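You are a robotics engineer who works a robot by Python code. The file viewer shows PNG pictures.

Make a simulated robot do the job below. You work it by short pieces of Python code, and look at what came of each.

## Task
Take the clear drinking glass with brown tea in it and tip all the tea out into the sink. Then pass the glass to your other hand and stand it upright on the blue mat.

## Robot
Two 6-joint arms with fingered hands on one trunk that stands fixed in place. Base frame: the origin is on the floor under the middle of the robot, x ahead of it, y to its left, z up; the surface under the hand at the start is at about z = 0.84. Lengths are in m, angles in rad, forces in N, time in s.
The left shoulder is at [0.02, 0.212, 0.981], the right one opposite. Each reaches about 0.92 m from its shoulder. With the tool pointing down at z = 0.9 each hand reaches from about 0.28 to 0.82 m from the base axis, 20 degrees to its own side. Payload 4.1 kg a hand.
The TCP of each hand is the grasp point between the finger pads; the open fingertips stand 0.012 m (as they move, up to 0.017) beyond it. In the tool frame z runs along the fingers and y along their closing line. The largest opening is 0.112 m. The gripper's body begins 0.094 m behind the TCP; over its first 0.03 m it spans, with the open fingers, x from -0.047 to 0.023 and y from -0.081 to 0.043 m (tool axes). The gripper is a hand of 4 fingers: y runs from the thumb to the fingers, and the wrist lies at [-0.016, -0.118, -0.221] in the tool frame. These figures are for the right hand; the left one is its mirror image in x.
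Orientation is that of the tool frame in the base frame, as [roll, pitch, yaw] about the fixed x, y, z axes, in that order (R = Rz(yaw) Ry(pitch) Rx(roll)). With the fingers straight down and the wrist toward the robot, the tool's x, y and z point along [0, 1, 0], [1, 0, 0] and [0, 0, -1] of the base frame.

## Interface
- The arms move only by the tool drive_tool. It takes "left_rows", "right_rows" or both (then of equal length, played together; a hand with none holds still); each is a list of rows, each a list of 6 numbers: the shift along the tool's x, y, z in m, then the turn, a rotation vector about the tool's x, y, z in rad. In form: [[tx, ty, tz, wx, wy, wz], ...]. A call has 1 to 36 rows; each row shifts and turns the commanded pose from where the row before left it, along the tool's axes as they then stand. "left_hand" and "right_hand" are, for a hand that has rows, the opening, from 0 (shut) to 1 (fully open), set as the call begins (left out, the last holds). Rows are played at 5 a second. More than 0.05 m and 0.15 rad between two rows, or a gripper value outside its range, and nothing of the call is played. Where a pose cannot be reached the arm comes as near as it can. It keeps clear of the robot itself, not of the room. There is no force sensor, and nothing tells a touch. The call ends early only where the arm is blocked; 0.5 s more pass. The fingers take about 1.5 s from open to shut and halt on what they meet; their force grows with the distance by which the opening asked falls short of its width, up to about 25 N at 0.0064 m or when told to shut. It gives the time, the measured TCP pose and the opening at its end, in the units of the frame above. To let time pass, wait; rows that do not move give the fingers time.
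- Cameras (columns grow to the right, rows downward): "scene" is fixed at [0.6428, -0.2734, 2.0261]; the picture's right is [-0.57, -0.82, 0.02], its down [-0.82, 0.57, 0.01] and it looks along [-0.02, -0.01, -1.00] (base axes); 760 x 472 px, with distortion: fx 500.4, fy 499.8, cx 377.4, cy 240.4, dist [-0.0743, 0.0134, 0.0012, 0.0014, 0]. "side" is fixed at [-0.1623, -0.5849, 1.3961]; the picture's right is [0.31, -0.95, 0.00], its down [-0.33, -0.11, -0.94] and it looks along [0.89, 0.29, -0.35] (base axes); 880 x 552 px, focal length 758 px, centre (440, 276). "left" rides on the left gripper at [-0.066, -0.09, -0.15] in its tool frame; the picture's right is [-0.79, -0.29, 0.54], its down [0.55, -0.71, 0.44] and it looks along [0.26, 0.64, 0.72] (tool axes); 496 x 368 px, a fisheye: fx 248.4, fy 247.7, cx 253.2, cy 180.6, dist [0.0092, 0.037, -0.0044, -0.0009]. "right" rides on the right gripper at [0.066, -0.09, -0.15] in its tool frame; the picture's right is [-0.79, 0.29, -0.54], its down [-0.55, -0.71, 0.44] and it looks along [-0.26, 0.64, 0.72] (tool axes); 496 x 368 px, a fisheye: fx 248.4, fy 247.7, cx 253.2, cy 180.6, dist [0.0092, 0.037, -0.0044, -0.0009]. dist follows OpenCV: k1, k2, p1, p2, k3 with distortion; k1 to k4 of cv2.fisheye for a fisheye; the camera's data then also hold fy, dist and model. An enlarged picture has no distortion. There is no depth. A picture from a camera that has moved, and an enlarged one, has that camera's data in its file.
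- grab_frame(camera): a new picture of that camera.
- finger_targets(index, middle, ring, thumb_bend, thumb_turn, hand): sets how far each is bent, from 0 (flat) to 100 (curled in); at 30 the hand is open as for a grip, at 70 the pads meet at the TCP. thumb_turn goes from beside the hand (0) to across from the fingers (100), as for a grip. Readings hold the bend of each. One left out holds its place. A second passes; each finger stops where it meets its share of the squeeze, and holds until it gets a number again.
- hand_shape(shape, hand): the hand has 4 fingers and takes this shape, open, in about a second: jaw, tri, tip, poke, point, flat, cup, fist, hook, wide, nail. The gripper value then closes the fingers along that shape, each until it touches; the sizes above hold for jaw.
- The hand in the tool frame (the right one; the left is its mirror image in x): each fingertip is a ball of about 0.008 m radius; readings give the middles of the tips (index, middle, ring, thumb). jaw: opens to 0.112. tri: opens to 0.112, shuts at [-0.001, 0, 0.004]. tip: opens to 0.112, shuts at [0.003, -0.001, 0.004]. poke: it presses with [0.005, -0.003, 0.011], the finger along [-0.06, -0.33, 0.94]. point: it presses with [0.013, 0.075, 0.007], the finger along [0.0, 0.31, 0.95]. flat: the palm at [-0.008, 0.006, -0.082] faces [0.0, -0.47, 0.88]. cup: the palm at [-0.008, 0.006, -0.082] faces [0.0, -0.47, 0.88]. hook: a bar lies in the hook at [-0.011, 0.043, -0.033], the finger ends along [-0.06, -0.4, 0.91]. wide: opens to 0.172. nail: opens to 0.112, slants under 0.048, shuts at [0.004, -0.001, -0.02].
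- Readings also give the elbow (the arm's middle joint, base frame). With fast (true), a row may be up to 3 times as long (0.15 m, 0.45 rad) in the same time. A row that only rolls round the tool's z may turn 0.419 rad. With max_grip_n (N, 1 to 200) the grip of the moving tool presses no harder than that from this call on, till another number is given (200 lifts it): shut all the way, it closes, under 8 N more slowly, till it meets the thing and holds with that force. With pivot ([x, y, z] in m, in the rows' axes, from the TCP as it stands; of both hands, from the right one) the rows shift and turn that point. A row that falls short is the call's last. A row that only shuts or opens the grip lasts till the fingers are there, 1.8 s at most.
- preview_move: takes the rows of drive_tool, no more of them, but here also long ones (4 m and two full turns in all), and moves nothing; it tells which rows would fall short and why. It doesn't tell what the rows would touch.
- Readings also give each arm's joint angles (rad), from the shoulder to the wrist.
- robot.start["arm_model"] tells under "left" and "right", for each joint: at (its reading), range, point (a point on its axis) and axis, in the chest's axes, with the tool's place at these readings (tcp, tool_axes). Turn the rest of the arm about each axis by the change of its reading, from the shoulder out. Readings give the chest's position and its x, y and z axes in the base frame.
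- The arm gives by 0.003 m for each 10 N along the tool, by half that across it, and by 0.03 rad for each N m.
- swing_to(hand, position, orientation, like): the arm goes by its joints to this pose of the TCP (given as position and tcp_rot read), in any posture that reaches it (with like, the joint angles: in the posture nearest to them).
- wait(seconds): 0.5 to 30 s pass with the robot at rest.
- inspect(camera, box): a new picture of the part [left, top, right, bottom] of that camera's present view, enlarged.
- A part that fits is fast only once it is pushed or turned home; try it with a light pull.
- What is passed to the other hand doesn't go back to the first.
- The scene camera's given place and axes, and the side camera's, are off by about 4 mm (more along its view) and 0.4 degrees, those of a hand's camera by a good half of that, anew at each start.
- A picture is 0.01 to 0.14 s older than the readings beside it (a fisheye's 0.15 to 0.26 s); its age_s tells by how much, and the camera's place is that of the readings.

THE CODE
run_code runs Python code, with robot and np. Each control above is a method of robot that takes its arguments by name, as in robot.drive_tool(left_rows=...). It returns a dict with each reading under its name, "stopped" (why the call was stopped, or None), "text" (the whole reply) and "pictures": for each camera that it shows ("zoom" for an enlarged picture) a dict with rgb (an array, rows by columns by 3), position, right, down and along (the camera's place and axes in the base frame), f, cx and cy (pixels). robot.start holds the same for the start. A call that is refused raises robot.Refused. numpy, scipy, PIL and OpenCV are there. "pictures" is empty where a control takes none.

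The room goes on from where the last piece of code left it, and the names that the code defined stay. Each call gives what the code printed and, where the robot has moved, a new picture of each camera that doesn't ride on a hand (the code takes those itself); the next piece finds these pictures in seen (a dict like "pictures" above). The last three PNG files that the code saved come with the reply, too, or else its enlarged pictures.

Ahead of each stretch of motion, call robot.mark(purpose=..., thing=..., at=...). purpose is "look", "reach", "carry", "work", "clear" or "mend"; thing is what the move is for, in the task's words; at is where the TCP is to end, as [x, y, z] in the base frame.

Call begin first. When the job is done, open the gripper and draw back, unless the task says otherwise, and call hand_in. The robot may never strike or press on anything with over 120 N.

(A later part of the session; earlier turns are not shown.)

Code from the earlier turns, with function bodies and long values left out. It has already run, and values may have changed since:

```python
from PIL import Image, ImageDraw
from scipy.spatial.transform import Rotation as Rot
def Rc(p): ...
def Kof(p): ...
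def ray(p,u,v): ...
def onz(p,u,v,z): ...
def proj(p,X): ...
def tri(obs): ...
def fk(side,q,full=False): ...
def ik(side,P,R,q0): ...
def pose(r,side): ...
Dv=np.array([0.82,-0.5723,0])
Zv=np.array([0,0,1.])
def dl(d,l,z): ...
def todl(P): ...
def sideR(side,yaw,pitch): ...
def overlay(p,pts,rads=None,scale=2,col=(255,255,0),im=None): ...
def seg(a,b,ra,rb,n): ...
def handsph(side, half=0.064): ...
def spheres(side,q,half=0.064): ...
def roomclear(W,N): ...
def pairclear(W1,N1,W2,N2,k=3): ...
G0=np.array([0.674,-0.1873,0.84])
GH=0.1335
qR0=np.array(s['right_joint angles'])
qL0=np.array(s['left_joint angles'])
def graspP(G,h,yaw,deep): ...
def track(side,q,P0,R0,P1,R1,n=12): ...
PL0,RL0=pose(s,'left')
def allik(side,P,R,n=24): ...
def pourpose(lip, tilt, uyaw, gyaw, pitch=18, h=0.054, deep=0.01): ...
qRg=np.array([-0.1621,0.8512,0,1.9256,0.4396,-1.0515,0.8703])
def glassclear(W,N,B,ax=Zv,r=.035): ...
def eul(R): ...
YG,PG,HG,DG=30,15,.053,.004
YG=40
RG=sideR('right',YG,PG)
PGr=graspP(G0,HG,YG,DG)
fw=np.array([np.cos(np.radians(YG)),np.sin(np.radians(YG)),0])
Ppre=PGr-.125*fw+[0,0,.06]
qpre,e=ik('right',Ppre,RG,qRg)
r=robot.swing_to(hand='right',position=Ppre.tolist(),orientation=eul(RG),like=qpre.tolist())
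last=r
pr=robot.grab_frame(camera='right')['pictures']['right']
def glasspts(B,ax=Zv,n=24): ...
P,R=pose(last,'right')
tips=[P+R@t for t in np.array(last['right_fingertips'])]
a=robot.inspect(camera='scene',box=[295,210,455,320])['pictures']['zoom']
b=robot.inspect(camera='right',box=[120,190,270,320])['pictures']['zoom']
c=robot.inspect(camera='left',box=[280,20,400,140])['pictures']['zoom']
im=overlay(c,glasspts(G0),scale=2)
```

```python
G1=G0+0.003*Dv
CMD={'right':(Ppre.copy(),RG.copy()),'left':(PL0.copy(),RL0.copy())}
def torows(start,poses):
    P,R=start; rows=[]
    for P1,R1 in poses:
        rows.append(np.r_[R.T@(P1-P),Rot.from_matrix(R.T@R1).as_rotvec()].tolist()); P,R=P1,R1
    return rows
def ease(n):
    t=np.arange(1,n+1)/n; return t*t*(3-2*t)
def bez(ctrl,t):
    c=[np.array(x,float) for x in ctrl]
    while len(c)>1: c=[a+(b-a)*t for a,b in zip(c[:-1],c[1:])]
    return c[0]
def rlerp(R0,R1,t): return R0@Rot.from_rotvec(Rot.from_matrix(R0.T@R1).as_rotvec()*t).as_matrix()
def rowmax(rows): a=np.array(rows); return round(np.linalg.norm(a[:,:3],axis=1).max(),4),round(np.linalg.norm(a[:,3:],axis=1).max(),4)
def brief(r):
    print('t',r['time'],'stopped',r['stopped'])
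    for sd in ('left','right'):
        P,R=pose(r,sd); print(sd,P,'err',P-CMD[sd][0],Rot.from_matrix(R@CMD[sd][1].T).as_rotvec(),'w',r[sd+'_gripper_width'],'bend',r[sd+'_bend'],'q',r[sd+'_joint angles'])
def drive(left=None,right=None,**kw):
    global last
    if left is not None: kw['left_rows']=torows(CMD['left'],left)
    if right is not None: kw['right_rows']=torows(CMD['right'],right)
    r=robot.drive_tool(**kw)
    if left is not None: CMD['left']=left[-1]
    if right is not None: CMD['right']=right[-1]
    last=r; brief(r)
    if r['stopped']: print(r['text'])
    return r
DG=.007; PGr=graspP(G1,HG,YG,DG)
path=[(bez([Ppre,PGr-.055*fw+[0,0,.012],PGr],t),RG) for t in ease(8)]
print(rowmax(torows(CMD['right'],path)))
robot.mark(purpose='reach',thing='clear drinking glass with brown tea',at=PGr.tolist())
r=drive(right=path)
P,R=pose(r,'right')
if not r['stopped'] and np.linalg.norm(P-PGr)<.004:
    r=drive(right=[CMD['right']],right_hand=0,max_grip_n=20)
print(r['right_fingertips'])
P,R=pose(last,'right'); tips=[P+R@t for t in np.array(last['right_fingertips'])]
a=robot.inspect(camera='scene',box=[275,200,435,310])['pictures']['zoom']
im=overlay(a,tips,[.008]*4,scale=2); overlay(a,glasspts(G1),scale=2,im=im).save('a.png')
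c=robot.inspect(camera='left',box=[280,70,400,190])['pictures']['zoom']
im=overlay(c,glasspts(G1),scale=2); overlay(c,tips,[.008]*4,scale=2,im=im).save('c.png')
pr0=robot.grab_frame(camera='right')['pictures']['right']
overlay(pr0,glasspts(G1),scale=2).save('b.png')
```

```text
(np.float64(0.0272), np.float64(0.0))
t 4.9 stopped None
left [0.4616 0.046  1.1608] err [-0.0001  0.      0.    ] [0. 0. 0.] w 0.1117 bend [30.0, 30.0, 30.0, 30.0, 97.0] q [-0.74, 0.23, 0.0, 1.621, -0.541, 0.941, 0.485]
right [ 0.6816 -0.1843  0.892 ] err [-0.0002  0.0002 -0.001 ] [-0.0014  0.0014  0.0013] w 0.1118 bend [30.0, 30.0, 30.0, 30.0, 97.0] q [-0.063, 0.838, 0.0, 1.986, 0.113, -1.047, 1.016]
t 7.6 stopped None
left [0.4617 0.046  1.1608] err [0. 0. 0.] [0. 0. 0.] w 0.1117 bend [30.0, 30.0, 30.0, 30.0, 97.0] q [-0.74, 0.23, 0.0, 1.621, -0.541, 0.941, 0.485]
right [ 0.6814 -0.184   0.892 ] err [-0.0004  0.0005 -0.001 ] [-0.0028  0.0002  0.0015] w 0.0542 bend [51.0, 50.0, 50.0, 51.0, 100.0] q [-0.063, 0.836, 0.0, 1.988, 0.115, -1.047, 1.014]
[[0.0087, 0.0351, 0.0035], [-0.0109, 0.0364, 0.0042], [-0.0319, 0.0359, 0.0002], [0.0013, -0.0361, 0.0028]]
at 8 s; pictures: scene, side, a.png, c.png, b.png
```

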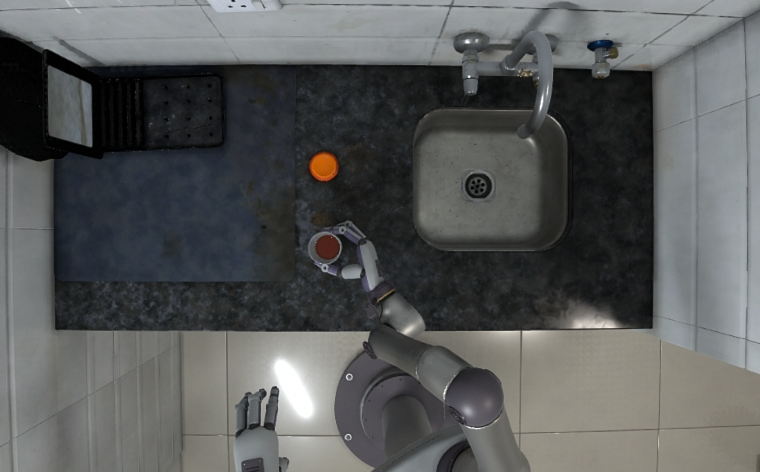

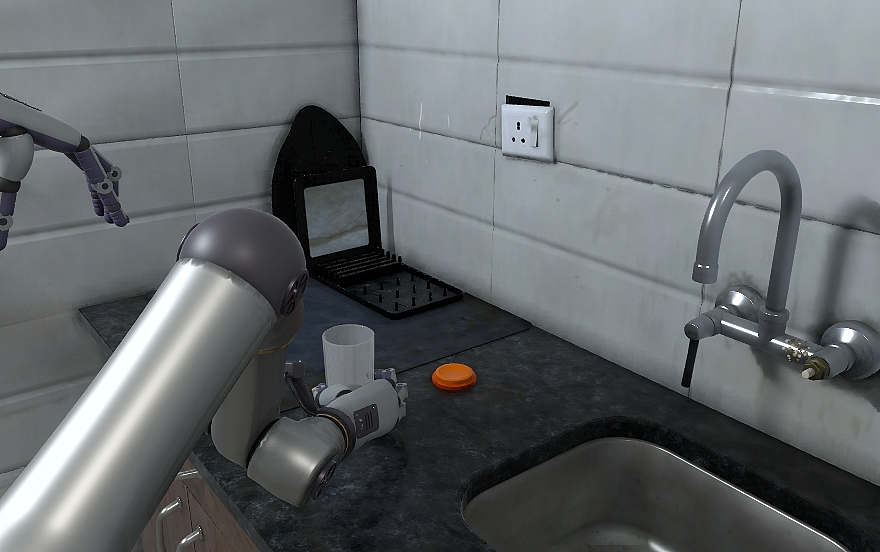

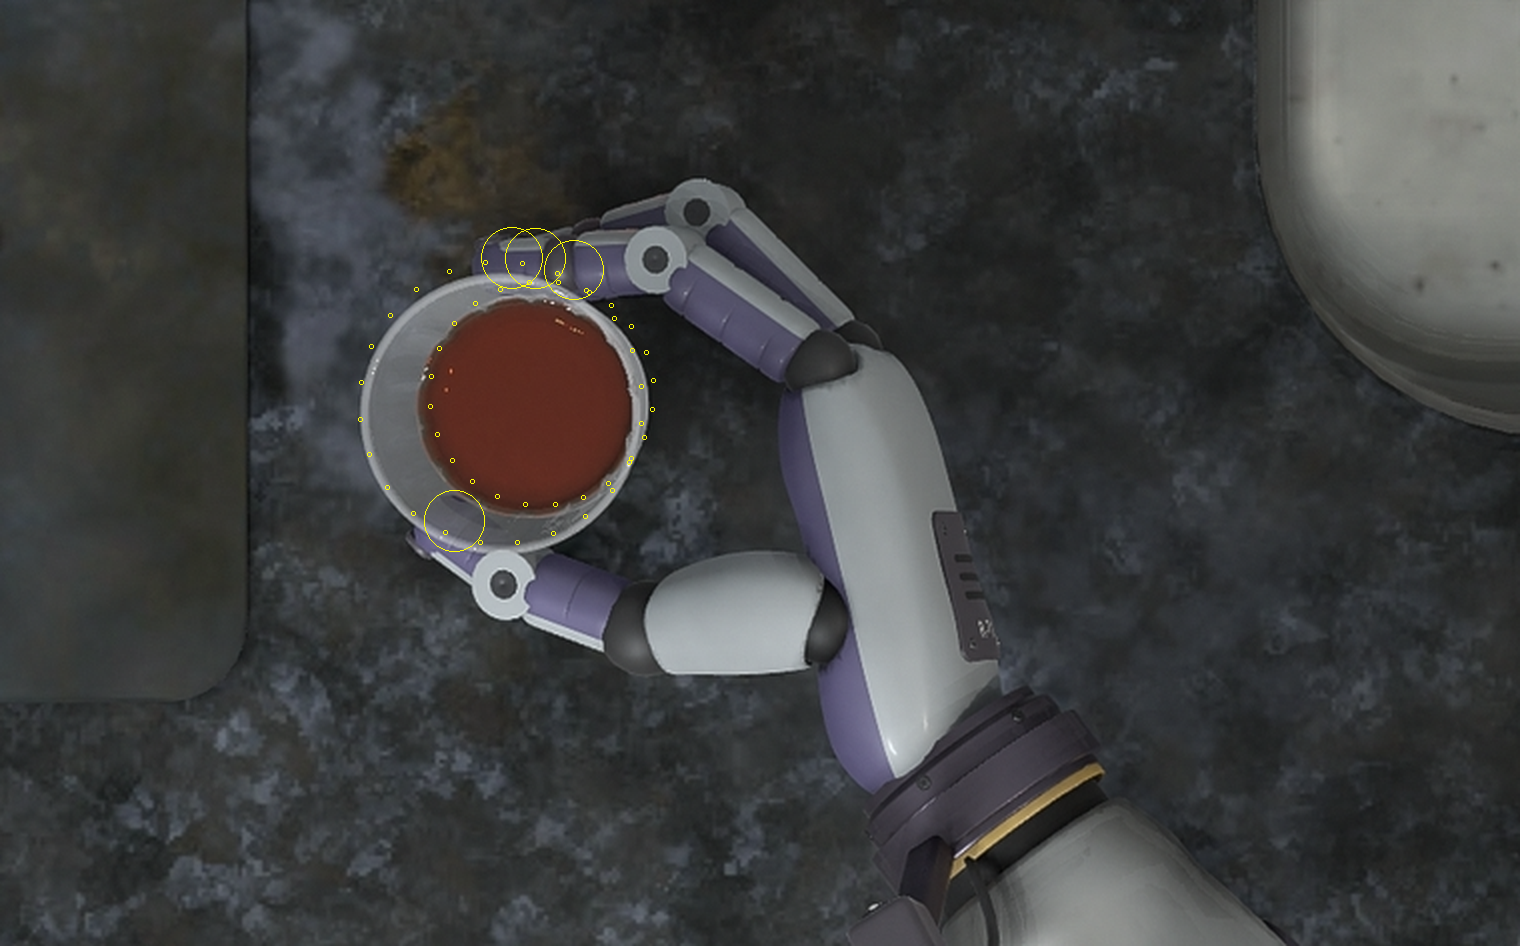

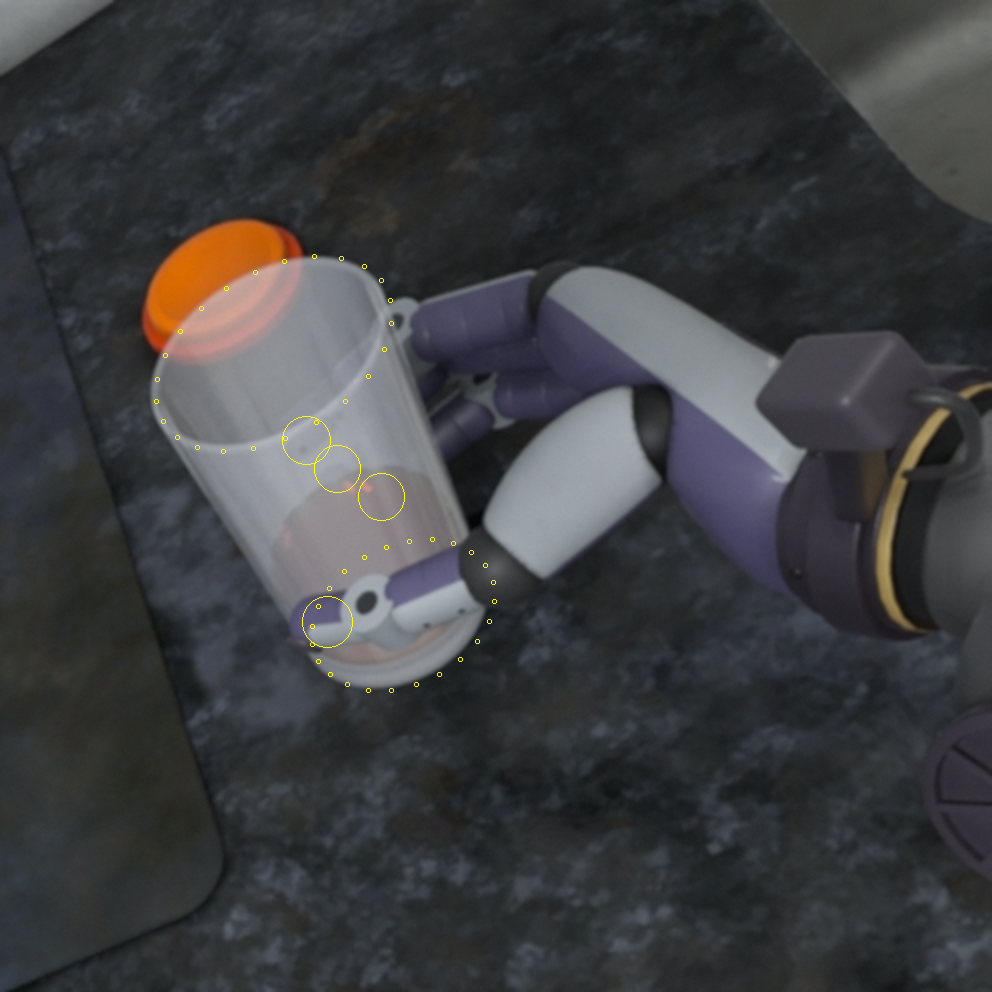

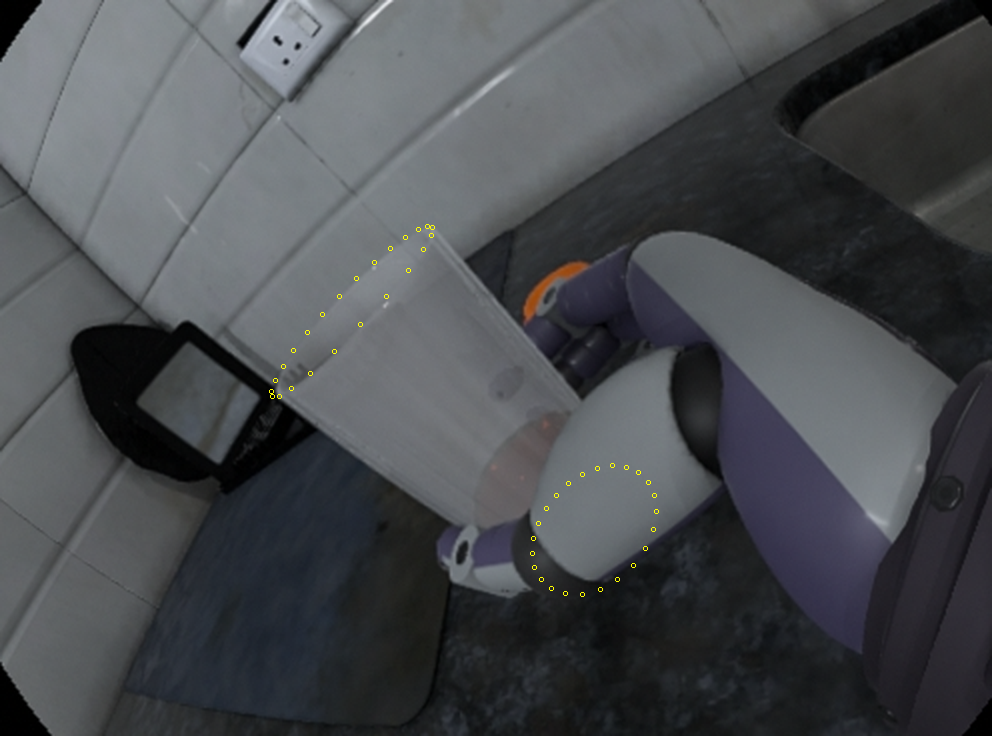

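```python
Pm,Rm=pose(last,'right')
BR=Rm.T@(G1-Pm); AR=Rm.T@Zv    # glass base and axis in the right tool frame
print(BR,AR)
UY,GY=-40,15
u=np.array([np.cos(np.radians(UY)),np.sin(np.radians(UY)),0]); mdir=np.cross(Zv,u)
def tiltR(tilt,gy=GY): return Rot.from_rotvec(-u*np.radians(tilt)).as_matrix()@sideR('right',gy,PG)
def lipof(P,R):
    ax=R@AR; dn=-Zv+ax*(ax@Zv); dn=dn/np.linalg.norm(dn) if np.linalg.norm(dn)>.05 else mdir
    return P+R@BR+ax*GH+.0347*dn
Psink=dl(.795,-.245,.94)
carry=[]
for t in ease(15):
    P=bez([PGr,PGr+[0,0,.10],dl(.74,-.05,.965),Psink],t)
    k=np.clip((t-.1)/.9,0,1); k2=np.clip((t-.6)/.4,0,1)
    carry.append((P,tiltR(25*k2**2,YG+(GY-YG)*k)))
tilts=[29,36,43,50,56,61,65,68.5,72,75,78,81,84,87,90,93.5,97.5,102,107,112,117,121,124,125]
def pourP(t): return Psink+np.interp(t,[25,70,90,125],[0,-.008,-.006,.008])*Zv+np.interp(t,[25,80,125],[0,0,.028])*mdir
pour=[(pourP(t),tiltR(t)) for t in tilts]
q=np.array(last['right_joint angles'])
for i,(P,R) in enumerate(carry+pour):
    q,e=ik('right',P,R,q); W,N=spheres('right',q,.037)
    if i%2==0 or i>36: print(i,round(np.degrees(np.arccos(np.clip((R@AR)[2],-1,1)))),todl(P),'lip',todl(lipof(P,R)),q.round(2),roomclear(W,N))
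print(rowmax(torows(CMD['right'],carry)),rowmax(torows(carry[-1],pour)))
print(robot.preview_move(right_rows=torows(CMD['right'],carry+pour[::2]+pour[-1:]))['text'])
```

```text
[-0.052   0.0006  0.0068] [ 0.9654  0.002  -0.2607]
0 0 [0.6647 0.2388 0.8968] lip [0.6667 0.2662 0.9782] [-0.06  0.83  0.    1.99  0.12 -1.04  1.02] {'counter': (0.013, 'ring'), 'rwall': (0.328, 'upper'), 'tap': (0.378, 'palm')}
2 0 [0.667  0.23   0.9202] lip [0.669  0.2574 1.0017] [-0.06  0.77  0.    2.01  0.12 -1.    1.01] {'counter': (0.036, 'ring'), 'rwall': (0.328, 'upper'), 'tap': (0.368, 'palm')}
4 0 [0.6782 0.1873 0.9472] lip [0.6797 0.2148 1.0287] [-0.04  0.66  0.    2.06  0.17 -0.97  0.98] {'counter': (0.063, 'ring'), 'rwall': (0.328, 'upper'), 'tap': (0.328, 'palm')}
6 0 [0.7017 0.0982 0.9622] lip [0.7025 0.1259 1.0437] [ 0.11  0.54  0.    2.15  0.11 -0.97  1.01] {'counter': (0.078, 'ring'), 'rwall': (0.328, 'upper'), 'tap': (0.254, 'palm')}
8 0 [ 0.7335 -0.0209  0.9618] lip [0.7337 0.0076 1.0433] [ 0.36  0.45  0.    2.18 -0.09 -0.95  1.11] {'counter': (0.078, 'ring'), 'rwall': (0.289, 'upper'), 'tap': (0.177, 'index')}
10 8 [ 0.7646 -0.1358  0.9527] lip [ 0.7654 -0.0967  1.0297] [ 0.59  0.41  0.    2.1  -0.24 -0.83  1.09] {'counter': (0.072, 'ring'), 'rwall': (0.244, 'upper'), 'tap': (0.152, 'index')}
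12 19 [ 0.7868 -0.2159  0.9437] lip [ 0.7883 -0.1622  1.0113] [ 0.71  0.41  0.    1.99 -0.27 -0.71  0.95] {'counter': (0.07, 'ring'), 'rwall': (0.203, 'wrist'), 'tap': (0.172, 'index')}
14 25 [ 0.7949 -0.245   0.94  ] lip [ 0.7969 -0.1847  1.002 ] [ 0.74  0.41  0.    1.94 -0.26 -0.67  0.85] {'counter': (0.07, 'ring'), 'rwall': (0.187, 'wrist'), 'tap': (0.185, 'index')}
16 36 [ 0.7949 -0.245   0.938 ] lip [ 0.7978 -0.1741  0.9874] [ 0.69  0.4   0.    1.9  -0.07 -0.59  0.53] {'counter': (0.07, 'thumb'), 'rwall': (0.205, 'wrist'), 'tap': (0.176, 'index')}
18 50 [ 0.7949 -0.245   0.9356] lip [ 0.7987 -0.1643  0.9663] [ 0.62  0.39  0.    1.85  0.22 -0.54  0.06] {'counter': (0.063, 'thumb'), 'rwall': (0.23, 'wrist'), 'tap': (0.166, 'index')}
20 61 [ 0.7949 -0.245   0.9336] lip [ 0.7991 -0.1599  0.9484] [ 0.58  0.39  0.    1.81  0.43 -0.56 -0.29] {'counter': (0.059, 'thumb'), 'rwall': (0.242, 'ring'), 'tap': (0.158, 'index')}
22 68 [ 0.7949 -0.245   0.9323] lip [ 0.7992 -0.1587  0.9358] [ 0.55  0.4   0.    1.79  0.54 -0.59 -0.51] {'counter': (0.056, 'thumb'), 'rwall': (0.248, 'ring'), 'tap': (0.153, 'index')}
24 75 [ 0.7949 -0.245   0.9325] lip [ 0.7992 -0.1589  0.9262] [ 0.53  0.41  0.    1.78  0.62 -0.63 -0.68] {'counter': (0.056, 'thumb'), 'rwall': (0.254, 'ring'), 'tap': (0.148, 'palm')}
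26 81 [ 0.795  -0.2444  0.9331] lip [ 0.7991 -0.1594  0.9179] [ 0.51  0.42  0.    1.77  0.67 -0.68 -0.82] {'counter': (0.056, 'thumb'), 'rwall': (0.258, 'ring'), 'tap': (0.144, 'palm')}
28 87 [ 0.7953 -0.2406  0.9337] lip [ 0.7993 -0.1577  0.9097] [ 0.48  0.44  0.    1.76  0.72 -0.74 -0.95] {'counter': (0.056, 'thumb'), 'rwall': (0.265, 'ring'), 'tap': (0.139, 'palm')}
30 93 [ 0.7957 -0.2366  0.9354] lip [ 0.7993 -0.1569  0.9021] [ 0.45  0.45  0.    1.75  0.76 -0.8  -1.08] {'counter': (0.058, 'thumb'), 'rwall': (0.272, 'ring'), 'tap': (0.135, 'palm')}
32 102 [ 0.7962 -0.2313  0.9388] lip [ 0.7993 -0.1574  0.8941] [ 0.41  0.48  0.    1.74  0.79 -0.89 -1.23] {'counter': (0.062, 'thumb'), 'rwall': (0.282, 'ring'), 'tap': (0.131, 'palm')}
34 112 [ 0.7967 -0.2252  0.9428] lip [ 0.799  -0.1601  0.8859] [ 0.37  0.52  0.    1.73  0.8  -0.99 -1.39] {'counter': (0.068, 'thumb'), 'rwall': (0.294, 'ring'), 'tap': (0.127, 'palm')}
36 121 [ 0.7972 -0.2196  0.9464] lip [ 0.7987 -0.1642  0.8801] [ 0.34  0.56  0.    1.72  0.8  -1.08 -1.52] {'counter': (0.07, 'cam'), 'rwall': (0.306, 'ring'), 'tap': (0.121, 'ring')}
37 124 [ 0.7974 -0.2177  0.9476] lip [ 0.7985 -0.1658  0.8785] [ 0.33  0.57  0.    1.71  0.8  -1.11 -1.57] {'counter': (0.065, 'cam'), 'rwall': (0.31, 'ring'), 'tap': (0.119, 'ring')}
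38 125 [ 0.7974 -0.2171  0.948 ] lip [ 0.7985 -0.1664  0.878 ] [ 0.32  0.57  0.    1.71  0.8  -1.11 -1.58] {'counter': (0.063, 'cam'), 'rwall': (0.311, 'thumb'), 'tap': (0.118, 'ring')}
(np.float64(0.0635), np.float64(0.1071)) (np.float64(0.0037), np.float64(0.1222))
every row is in reach
right fingertips at the last pose, as now bent (base frame): [[0.564, -0.644, 0.956], [0.554, -0.652, 0.971], [0.542, -0.658, 0.988], [0.5, -0.627, 0.929]]
at 8 s; pictures: scene, side
```

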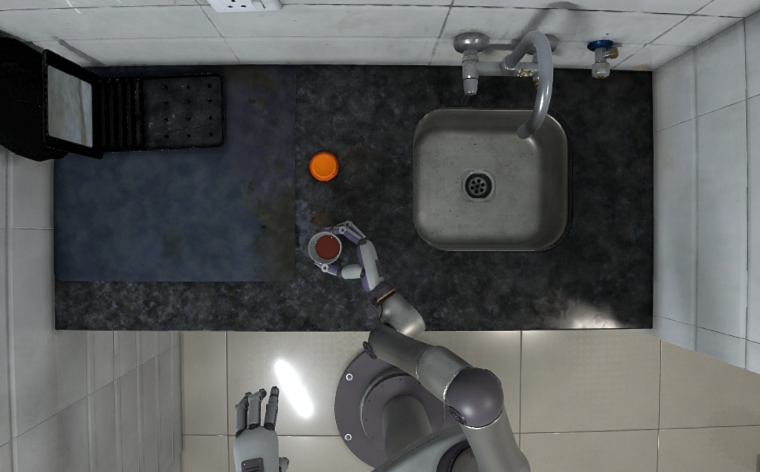

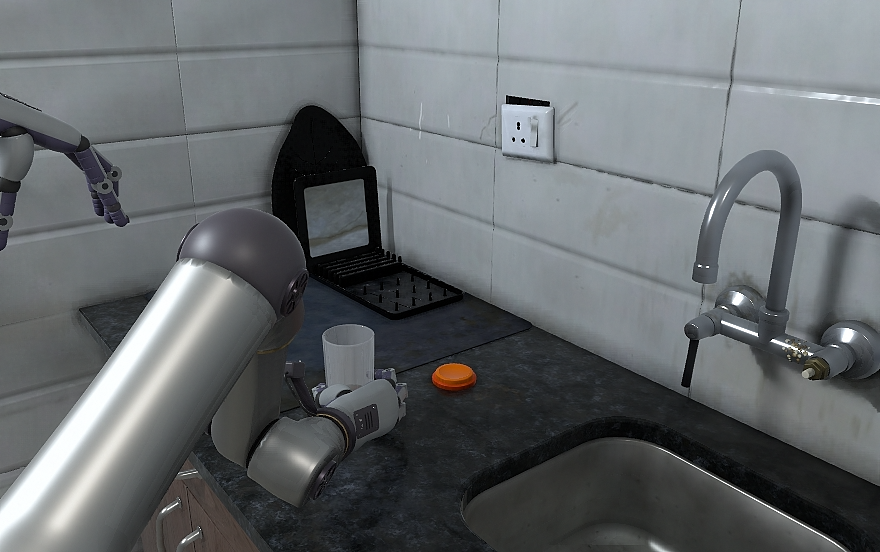

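```python
carry=[]
for t in ease(20):
    P=bez([PGr,PGr+[0,0,.10],dl(.74,-.05,.965),Psink],t)
    k=np.clip((t-.1)/.9,0,1); k2=np.clip((t-.6)/.4,0,1)
    carry.append((P,tiltR(25*k2**2,YG+(GY-YG)*k)))
print(rowmax(torows(CMD['right'],carry)))
robot.mark(purpose='carry',thing='clear drinking glass with brown tea',at=Psink.tolist())
r=drive(right=carry)
def heldR(r=None):
    P,R=pose(r or last,'right'); return P+R@BR,R@AR
pr=robot.grab_frame(camera='right')['pictures']['right']
overlay(pr,glasspts(*heldR()),scale=2).save('b.png')
a=robot.inspect(camera='scene',box=[400,95,640,270])['pictures']['zoom']
overlay(a,glasspts(*heldR()),scale=2).save('a.png')
```

```text
(np.float64(0.0478), np.float64(0.081))
t 12.0 stopped None
left [0.4617 0.0459 1.1608] err [ 0.     -0.0001  0.    ] [0. 0. 0.] w 0.1117 bend [30.0, 30.0, 30.0, 30.0, 97.0] q [-0.74, 0.23, 0.0, 1.621, -0.541, 0.941, 0.485]
right [ 0.512  -0.6566  0.9398] err [ 0.0003 -0.0007 -0.0002] [-0.0004 -0.0003 -0.0039] w 0.0535 bend [51.0, 50.0, 50.0, 52.0, 100.0] q [0.742, 0.414, 0.0, 1.936, -0.255, -0.661, 0.85]
at 12 s; pictures: scene, side, b.png, a.png
```

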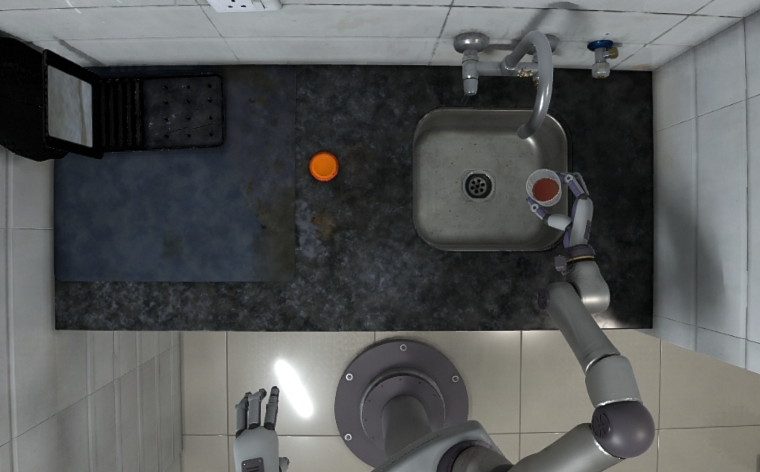

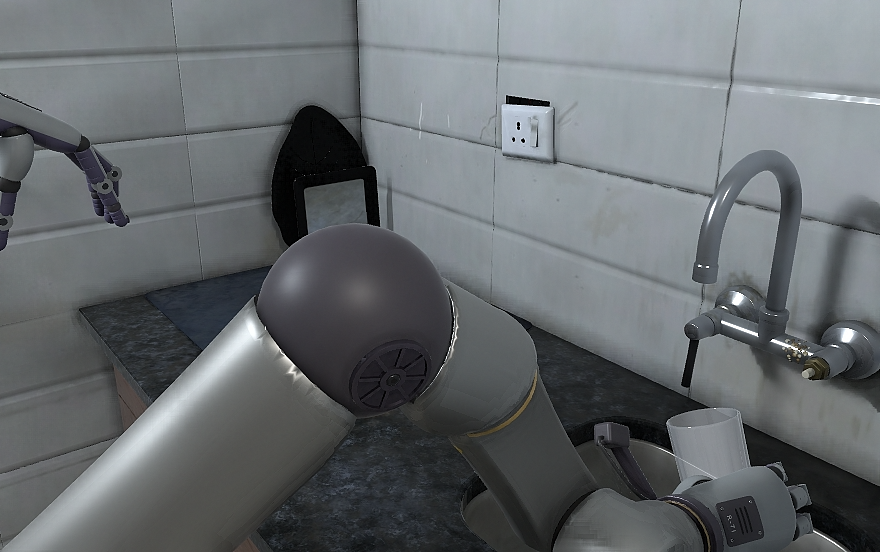

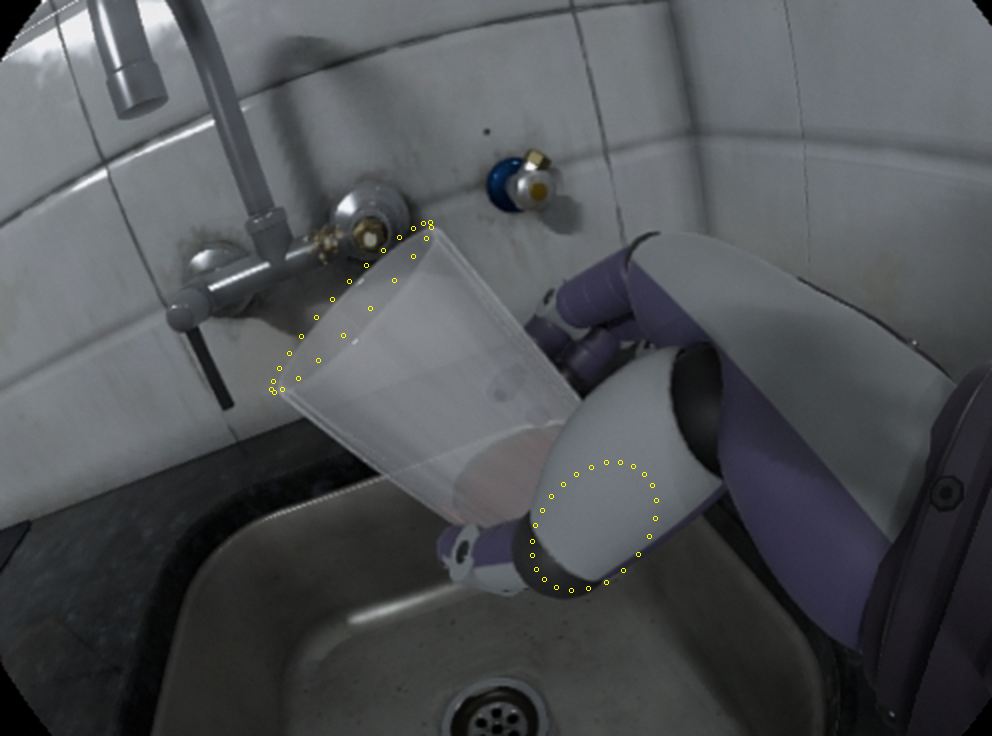

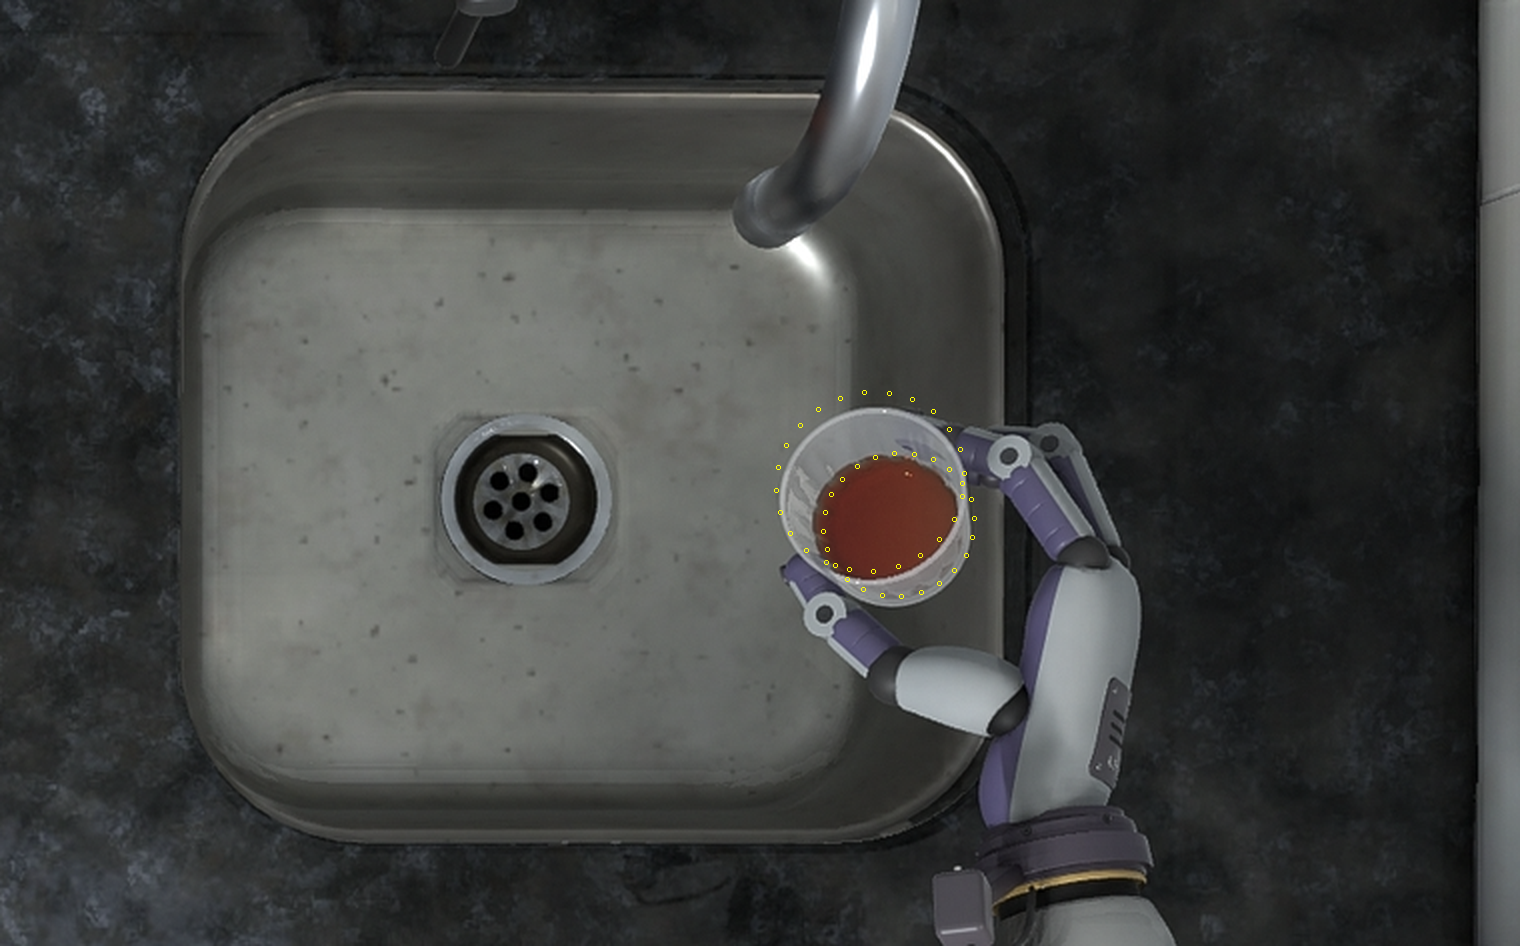

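```python
robot.mark(purpose='work',thing='tip the tea out into the sink',at=pour[-1][0].tolist())
r=drive(right=pour+[pour[-1]]*6)
pr=robot.grab_frame(camera='right')['pictures']['right']
overlay(pr,glasspts(*heldR()),scale=2).save('b.png')
a=robot.inspect(camera='scene',box=[400,95,640,270])['pictures']['zoom']
Image.fromarray(a['rgb']).save('a.png')
c=robot.inspect(camera='right',box=[110,90,330,310])['pictures']['zoom']
Image.fromarray(c['rgb']).resize((992,992)).save('c.png')
```

```text
t 18.2 stopped None
left [0.4617 0.0459 1.1608] err [ 0.     -0.0001  0.    ] [0. 0. 0.] w 0.1117 bend [30.0, 30.0, 30.0, 30.0, 97.0] q [-0.74, 0.23, 0.0, 1.621, -0.541, 0.941, 0.485]
right [ 0.5288 -0.6353  0.9477] err [-0.0009 -0.0009 -0.0003] [ 0.0028 -0.0003 -0.0017] w 0.0531 bend [51.0, 50.0, 51.0, 51.0, 100.0] q [0.325, 0.571, 0.0, 1.716, 0.798, -1.114, -1.58]
at 18 s; pictures: scene, side, b.png, a.png, c.png
```

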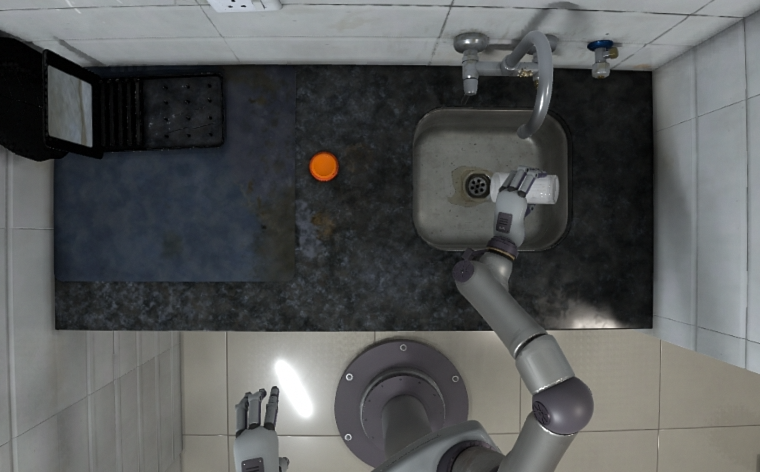

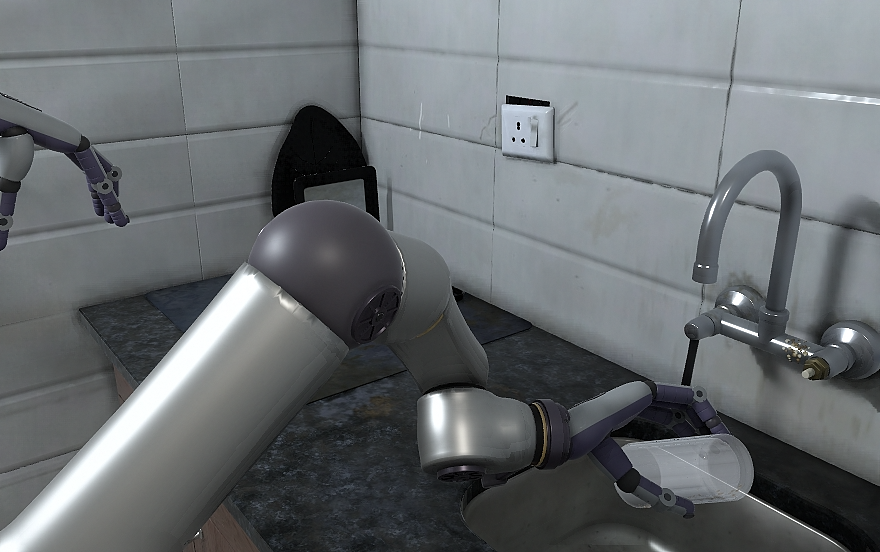

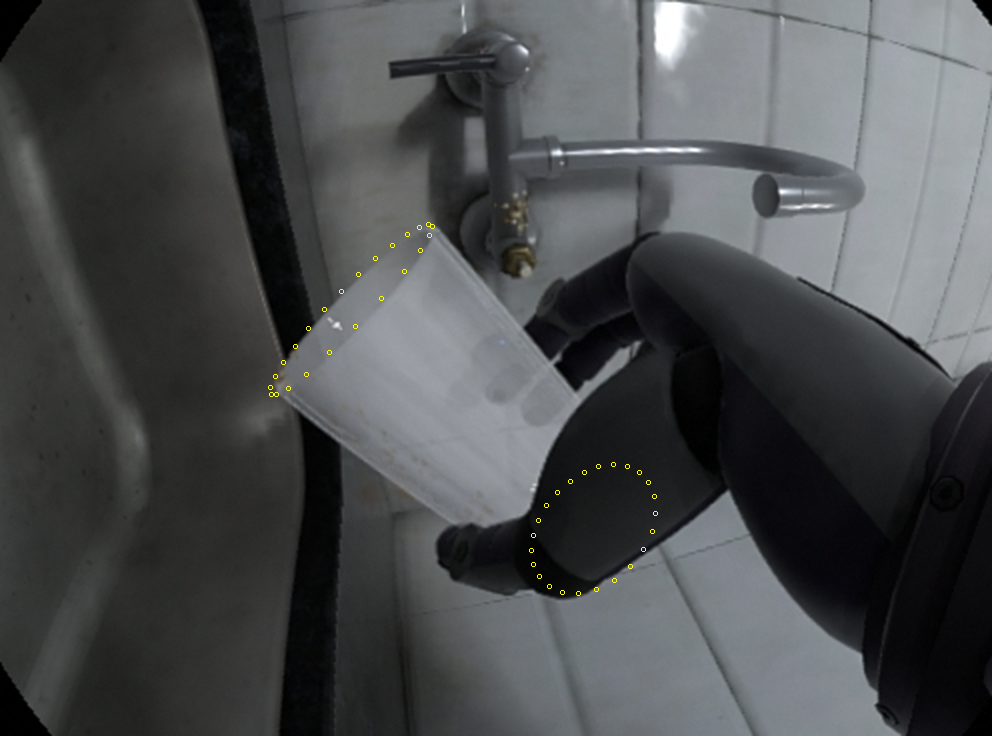

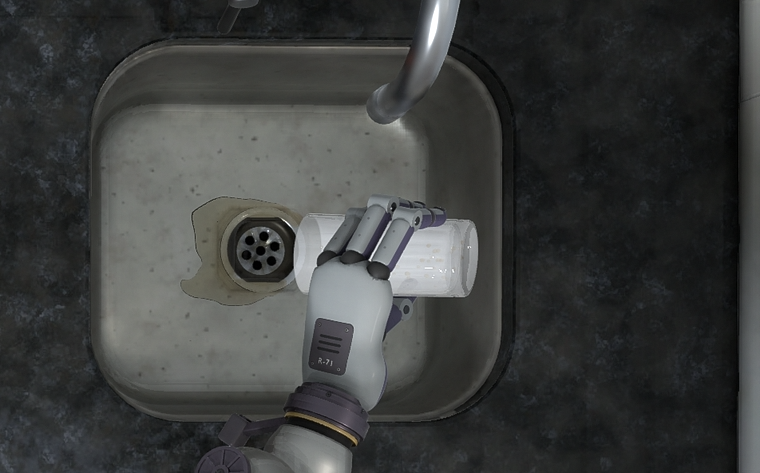

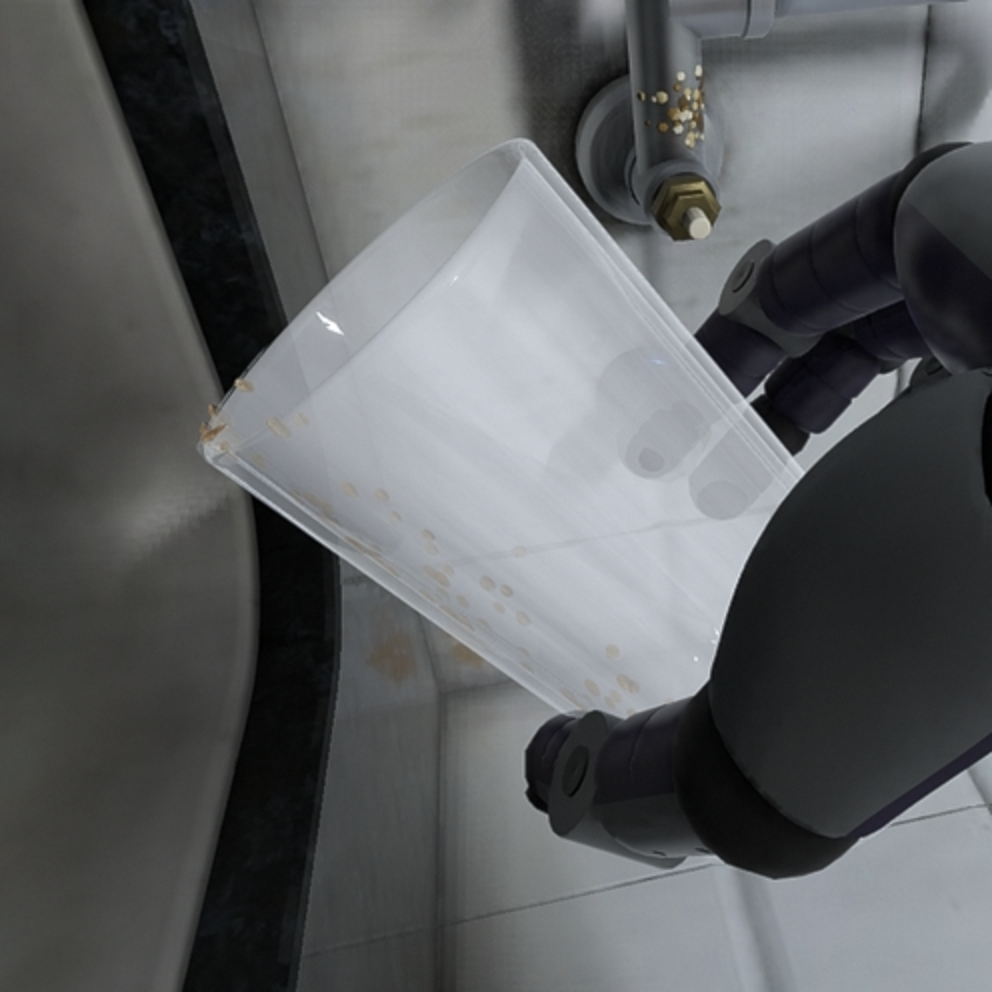

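```python
def handsph(side,half=0.064):
    S=[];N=[]
    def add(n,l): S.extend(l);N.extend([n]*len(l))
    o=half-.036
    for n,b,m,t in (('index',[.013,.028,-.08],[.012,.045+.15*o,-.036],[.009+.1*o,half,.004]),('middle',[-.012,.03,-.088],[-.011,.059+.3*o,-.044],[-.011,half,.004]),('ring',[-.036,.025,-.085],[-.035,.055+.3*o,-.045],[-.032-.07*o,half,0])):
        add(n,seg(b,m,.011,.012,5)+seg(m,t,.0095,.0085,7))
    ip=[0,-(.045+.5*o),-.016]
    add('thumb',seg([0,-.036,-.098],[0,-.049,-.053],.017,.015,5)+seg([0,-.049,-.053],ip,.012,.013,5)+seg(ip,[0,-half,.003],.0095,.0095,4))
    for x in (.006,-.012,-.03): add('palm',seg([x,.02,-.09],[x*.7-.004,-.056,-.124],.018,.022,6))
    add('flange',seg([-.016,-.058,-.142],[-.016,-.09,-.184],.036,.042,3))
    add('cam',seg([.02,-.075,-.16],[.066,-.09,-.15],.012,.012,3)+[np.r_[.069,-.097,-.158,.025]])
    S=np.array(S)
    if side=='left': S[:,0]*=-1
    return S,N
def handW(side,P,R,half):
    S,N=handsph(side,half); return np.c_[S[:,:3]@R.T+P,S[:,3]],N
Z0=np.zeros(3)
for dy in (115,125,135,145):
  for pL,hL in ((22,.110),(28,.110),(35,.111)):
    out=[]
    for hr,hl in ((.036,.064),(.036,.039),(.064,.039)):
        a=handW('right',graspP(Z0,HG,dy/2,DG),sideR('right',dy/2,PG),hr)
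        b=handW('left',graspP(Z0,hL,-dy/2,.009),sideR('left',-dy/2,pL),hl)
        out.append(pairclear(*a,*b,k=2))
    print(dy,pL,hL,*[' '.join(f'{k[0][:3]}-{k[1][:3]} {v}' for k,v in o)+' |' for o in out])
```

```text
115 22 0.11 pal-thu 0.01 thu-thu 0.017 | ind-rin 0.021 thu-thu 0.025 | thu-thu 0.025 pal-thu 0.025 |
115 28 0.11 pal-thu 0.01 thu-thu 0.017 | ind-rin 0.024 pal-thu 0.025 | pal-thu 0.025 thu-thu 0.026 |
115 35 0.111 pal-thu 0.01 thu-thu 0.017 | pal-thu 0.025 ind-thu 0.028 | pal-thu 0.025 thu-thu 0.028 |
125 22 0.11 thu-thu 0.014 pal-thu 0.016 | ind-rin 0.016 ind-mid 0.024 | thu-thu 0.024 pal-thu 0.028 |
125 28 0.11 thu-thu 0.013 pal-thu 0.016 | ind-rin 0.019 ind-mid 0.024 | thu-thu 0.025 pal-thu 0.028 |
125 35 0.111 thu-thu 0.014 pal-thu 0.016 | ind-rin 0.023 ind-mid 0.026 | thu-thu 0.028 pal-thu 0.028 |
135 22 0.11 thu-thu 0.013 ind-rin 0.023 | ind-rin 0.011 ind-mid 0.021 | thu-thu 0.025 ind-mid 0.028 |
135 28 0.11 thu-thu 0.013 pal-thu 0.023 | ind-rin 0.014 ind-mid 0.022 | thu-thu 0.026 ind-mid 0.029 |
135 35 0.111 thu-thu 0.014 pal-thu 0.024 | ind-rin 0.018 ind-mid 0.024 | thu-thu 0.026 ind-mid 0.031 |
145 22 0.11 thu-thu 0.015 ind-rin 0.018 | ind-rin 0.006 ind-mid 0.019 | ind-rin 0.022 ind-mid 0.024 |
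145 28 0.11 thu-thu 0.015 ind-rin 0.02 | ind-rin 0.009 ind-mid 0.02 | ind-mid 0.025 ind-rin 0.025 |
145 35 0.111 thu-thu 0.016 ind-rin 0.024 | ind-rin 0.014 ind-mid 0.021 | thu-thu 0.025 ind-mid 0.026 |
at 18 s; pictures: none, as the robot has not moved
```

```python
H=np.array([0.65,-0.105,0.90]); YR,YL,PLt,HL,DL=73,-55,25,.110,.009
RH=sideR('right',YR,PG); PH=H-RH@BR
def hv(y): return np.array([np.cos(np.radians(y)),np.sin(np.radians(y)),0])
P0=CMD['right'][0]
back=[]
n=30
for i in range(1,n+1):
    tt=i/n
    # turn upright first, over the sink; the carry blends in once the lip is above the level
    a=np.clip(i/19,0,1); tilt=125*(1-(0.5*a+0.5*a*a*(3-2*a)))
    b=np.clip((i-7)/(n-7),0,1); b=b*b*(3-2*b)
    P=bez([P0,dl(.75,-.05,.965),dl(.60,.10,.965),PH],b)
    back.append((P,tiltR(tilt,GY+(YR-GY)*b)))
print(rowmax(torows(CMD['right'],back)))
q=np.array(last['right_joint angles']); WL,NL=spheres('left',qL0)
for i,(P,R) in enumerate(back):
    q,e=ik('right',P,R,q); W,N=spheres('right',q,.037)
    if i%3==2: print(i,round(np.degrees(np.arccos(np.clip((R@AR)[2],-1,1)))),todl(P),'lip',todl(lipof(P,R)),q.round(2),roomclear(W,N),pairclear(W,N,WL,NL,1))
qRH=q; WR,NR=W,N
RLg=sideR('left',YL,PLt); PLg=graspP(H,HL,YL,DL)
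qLg,e=ik('left',PLg,RLg,[-0.66,0.78,0,1.48,1.2,-0.55,0.05]); print('left grasp',PLg,qLg,e,pairclear(WR,NR,*spheres('left',qLg),k=5))
for bk,up in ((.10,.04),(.115,.05),(.13,.05)):
    PLp=PLg-bk*hv(YL)+[0,0,up]; qLp,e=ik('left',PLp,RLg,qLg)
    res=[(glassclear(*spheres('left',qL0+(qLp-qL0)*t),H),pairclear(WR,NR,*spheres('left',qL0+(qLp-qL0)*t),k=1)[0][::-1]) for t in np.linspace(0,1,21)]
    print(bk,up,PLp,qLp,min(x[0] for x in res),min(x[1] for x in res))
for t in np.linspace(0,1,11): print(fk('left',qL0+(qLp-qL0)*t)[0])
```

```text
(np.float64(0.0366), np.float64(0.1465))
2 111 [ 0.7974 -0.2171  0.948 ] lip [ 0.7998 -0.151   0.8924] [ 0.35  0.51  0.    1.71  0.83 -0.98 -1.4 ] {'counter': (0.074, 'thumb'), 'rwall': (0.3, 'upper'), 'tap': (0.106, 'middle')} [(('upper', 'upper'), 0.304)]
5 90 [ 0.7974 -0.2171  0.948 ] lip [ 0.8012 -0.1358  0.9189] [ 0.41  0.44  0.    1.72  0.83 -0.77 -1.1 ] {'counter': (0.072, 'thumb'), 'rwall': (0.279, 'upper'), 'tap': (0.113, 'middle')} [(('upper', 'upper'), 0.304)]
8 66 [ 0.7942 -0.2064  0.9491] lip [ 0.7986 -0.1204  0.9555] [ 0.48  0.38  0.    1.75  0.72 -0.55 -0.65] {'counter': (0.075, 'thumb'), 'rwall': (0.261, 'upper'), 'tap': (0.121, 'index')} [(('upper', 'upper'), 0.304)]
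11 42 [ 0.7761 -0.157   0.9534] lip [ 0.7802 -0.0815  0.995 ] [ 0.48  0.34  0.    1.86  0.37 -0.4   0.05] {'counter': (0.087, 'thumb'), 'rwall': (0.255, 'upper'), 'tap': (0.123, 'index')} [(('upper', 'upper'), 0.304)]
14 20 [ 0.7391 -0.08    0.9583] lip [ 0.7425 -0.0259  1.0253] [ 0.48  0.33  0.    2.1  -0.25 -0.57  0.91] {'counter': (0.085, 'ring'), 'rwall': (0.256, 'upper'), 'tap': (0.146, 'index')} [(('upper', 'upper'), 0.304)]
17 4 [0.6885 0.0121 0.9611] lip [0.6921 0.0447 1.0407] [ 0.43  0.4   0.    2.26 -0.51 -0.88  1.24] {'counter': (0.08, 'ring'), 'rwall': (0.271, 'upper'), 'tap': (0.207, 'palm')} [(('upper', 'upper'), 0.304)]
20 0 [0.6392 0.1087 0.9606] lip [0.6429 0.1361 1.0421] [ 0.27  0.48  0.    2.29 -0.54 -0.96  1.26] {'counter': (0.078, 'ring'), 'rwall': (0.309, 'upper'), 'tap': (0.276, 'palm')} [(('upper', 'upper'), 0.304)]
23 0 [0.6061 0.1983 0.9575] lip [0.611  0.2259 1.0389] [ 0.12  0.57  0.    2.21 -0.57 -0.91  1.28] {'counter': (0.075, 'ring'), 'rwall': (0.328, 'upper'), 'tap': (0.325, 'wrist')} [(('thumb', 'index'), 0.255)]
26 0 [0.5927 0.2657 0.9537] lip [0.5984 0.2935 1.0352] [ 0.04  0.67  0.    2.08 -0.64 -0.85  1.34] {'counter': (0.071, 'ring'), 'rwall': (0.328, 'upper'), 'tap': (0.333, 'wrist')} [(('cam', 'index'), 0.214)]
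29 0 [0.5904 0.2923 0.952 ] lip [0.5965 0.3203 1.0335] [ 0.01  0.71  0.    2.01 -0.68 -0.83  1.38] {'counter': (0.07, 'ring'), 'rwall': (0.328, 'upper'), 'tap': (0.337, 'wrist')} [(('cam', 'index'), 0.199)]
left grasp [ 0.6552 -0.1124  1.01  ] [-0.601   0.8065  0.      1.5342  0.9814 -0.5256  0.2177] 7.178136191303363e-08 [(('thumb', 'thumb'), 0.014), (('palm', 'thumb'), 0.018), (('index', 'ring'), 0.028), (('index', 'middle'), 0.034), (('index', 'thumb'), 0.042)]
0.1 0.04 [ 0.5978 -0.0305  1.05  ] [-0.5663  0.5294  0.      1.859   0.8666 -0.5349  0.322 ] (0.033, 'ring') (0.064, ('cam', 'thumb'))
0.115 0.05 [ 0.5892 -0.0182  1.06  ] [-0.5588  0.4806  0.      1.888   0.8816 -0.5182  0.2984] (0.047, 'ring') (0.077, ('cam', 'thumb'))
0.13 0.05 [ 0.5806 -0.0059  1.06  ] [-0.5496  0.4479  0.      1.9386  0.8441 -0.5251  0.334 ] (0.054, 'ring') (0.086, ('cam', 'index'))
[0.4615 0.0464 1.1629]
[0.4615 0.0071 1.1457]
[ 0.4631 -0.0273  1.1344]
[ 0.468  -0.0555  1.128 ]
[ 0.4774 -0.0761  1.1245]
[ 0.4914 -0.0881  1.1219]
[ 0.5093 -0.0907  1.1179]
[ 0.5297 -0.0834  1.1107]
[ 0.5502 -0.0664  1.099 ]
[ 0.5681 -0.0402  1.082 ]
[ 0.5806 -0.0059  1.06  ]
at 18 s; pictures: none, as the robot has not moved
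```

```python
pv=robot.preview_move(right_rows=torows(CMD['right'],back))['text']; print(pv)
assert 'every row is in reach' in pv
robot.mark(purpose='carry',thing='emptied glass, to the other hand',at=PH.tolist())
r=drive(right=back)
P,R=pose(r,'right'); assert not r['stopped'] and np.linalg.norm(P-PH)<.004 and r['right_gripper_width']>.045
PLp=PLg-.115*hv(YL)+[0,0,.05]; qLp,e=ik('left',PLp,RLg,qLg)
robot.mark(purpose='reach',thing='emptied glass in the right hand',at=PLg.tolist())
last=robot.swing_to(hand='left',position=PLp.tolist(),orientation=eul(RLg),like=qLp.tolist())
CMD['left']=(PLp.copy(),RLg.copy()); brief(last)
def tipsW(r,sd):
    P,R=pose(r,sd); return [P+R@t for t in np.array(r[sd+'_fingertips'])]
def show(p,name,G,scale=2):
    im=overlay(p,glasspts(*G),scale=scale); overlay(p,tipsW(last,'left')+tipsW(last,'right'),[.008]*8,scale=scale,im=im,col=(0,255,0)).save(name)
a=robot.inspect(camera='scene',box=[215,225,405,365])['pictures']['zoom']; show(a,'a.png',heldR())
pl=robot.grab_frame(camera='left')['pictures']['left']; show(pl,'b.png',heldR(),3)
pr=robot.grab_frame(camera='right')['pictures']['right']; show(pr,'c.png',heldR(),3)
print(heldR())
```

```text
every row is in reach
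right fingertips at the last pose, as now bent (base frame): [[0.686, -0.102, 0.959], [0.685, -0.108, 0.94], [0.682, -0.116, 0.921], [0.618, -0.085, 0.952]]
t 24.7 stopped None
left [0.4617 0.046  1.1608] err [0. 0. 0.] [0. 0. 0.] w 0.1117 bend [30.0, 30.0, 30.0, 30.0, 97.0] q [-0.74, 0.23, 0.0, 1.621, -0.541, 0.941, 0.485]
right [ 0.651  -0.0981  0.9505] err [-0.0005  0.0001 -0.0015] [ 0.002  -0.0004 -0.0055] w 0.0522 bend [51.0, 50.0, 50.0, 52.0, 100.0] q [0.007, 0.714, 0.0, 2.011, -0.674, -0.829, 1.381]
t 27.1 stopped None
left [ 0.5886 -0.0188  1.0599] err [-0.0006 -0.0006 -0.0001] [ 0.0004 -0.0016  0.0016] w 0.1116 bend [30.0, 30.0, 30.0, 30.0, 97.0] q [-0.559, 0.48, 0.0, 1.888, 0.878, -0.518, 0.3]
right [ 0.6511 -0.098   0.951 ] err [-0.0004  0.0002 -0.001 ] [ 0.002  -0.0004 -0.0055] w 0.0522 bend [51.0, 50.0, 50.0, 52.0, 100.0] q [0.007, 0.714, 0.0, 2.011, -0.672, -0.827, 1.381]
(array([ 0.6496, -0.1047,  0.899 ]), array([ 0.0008, -0.0044,  1.    ]))
at 27 s; pictures: scene, side, a.png, b.png, c.png
```

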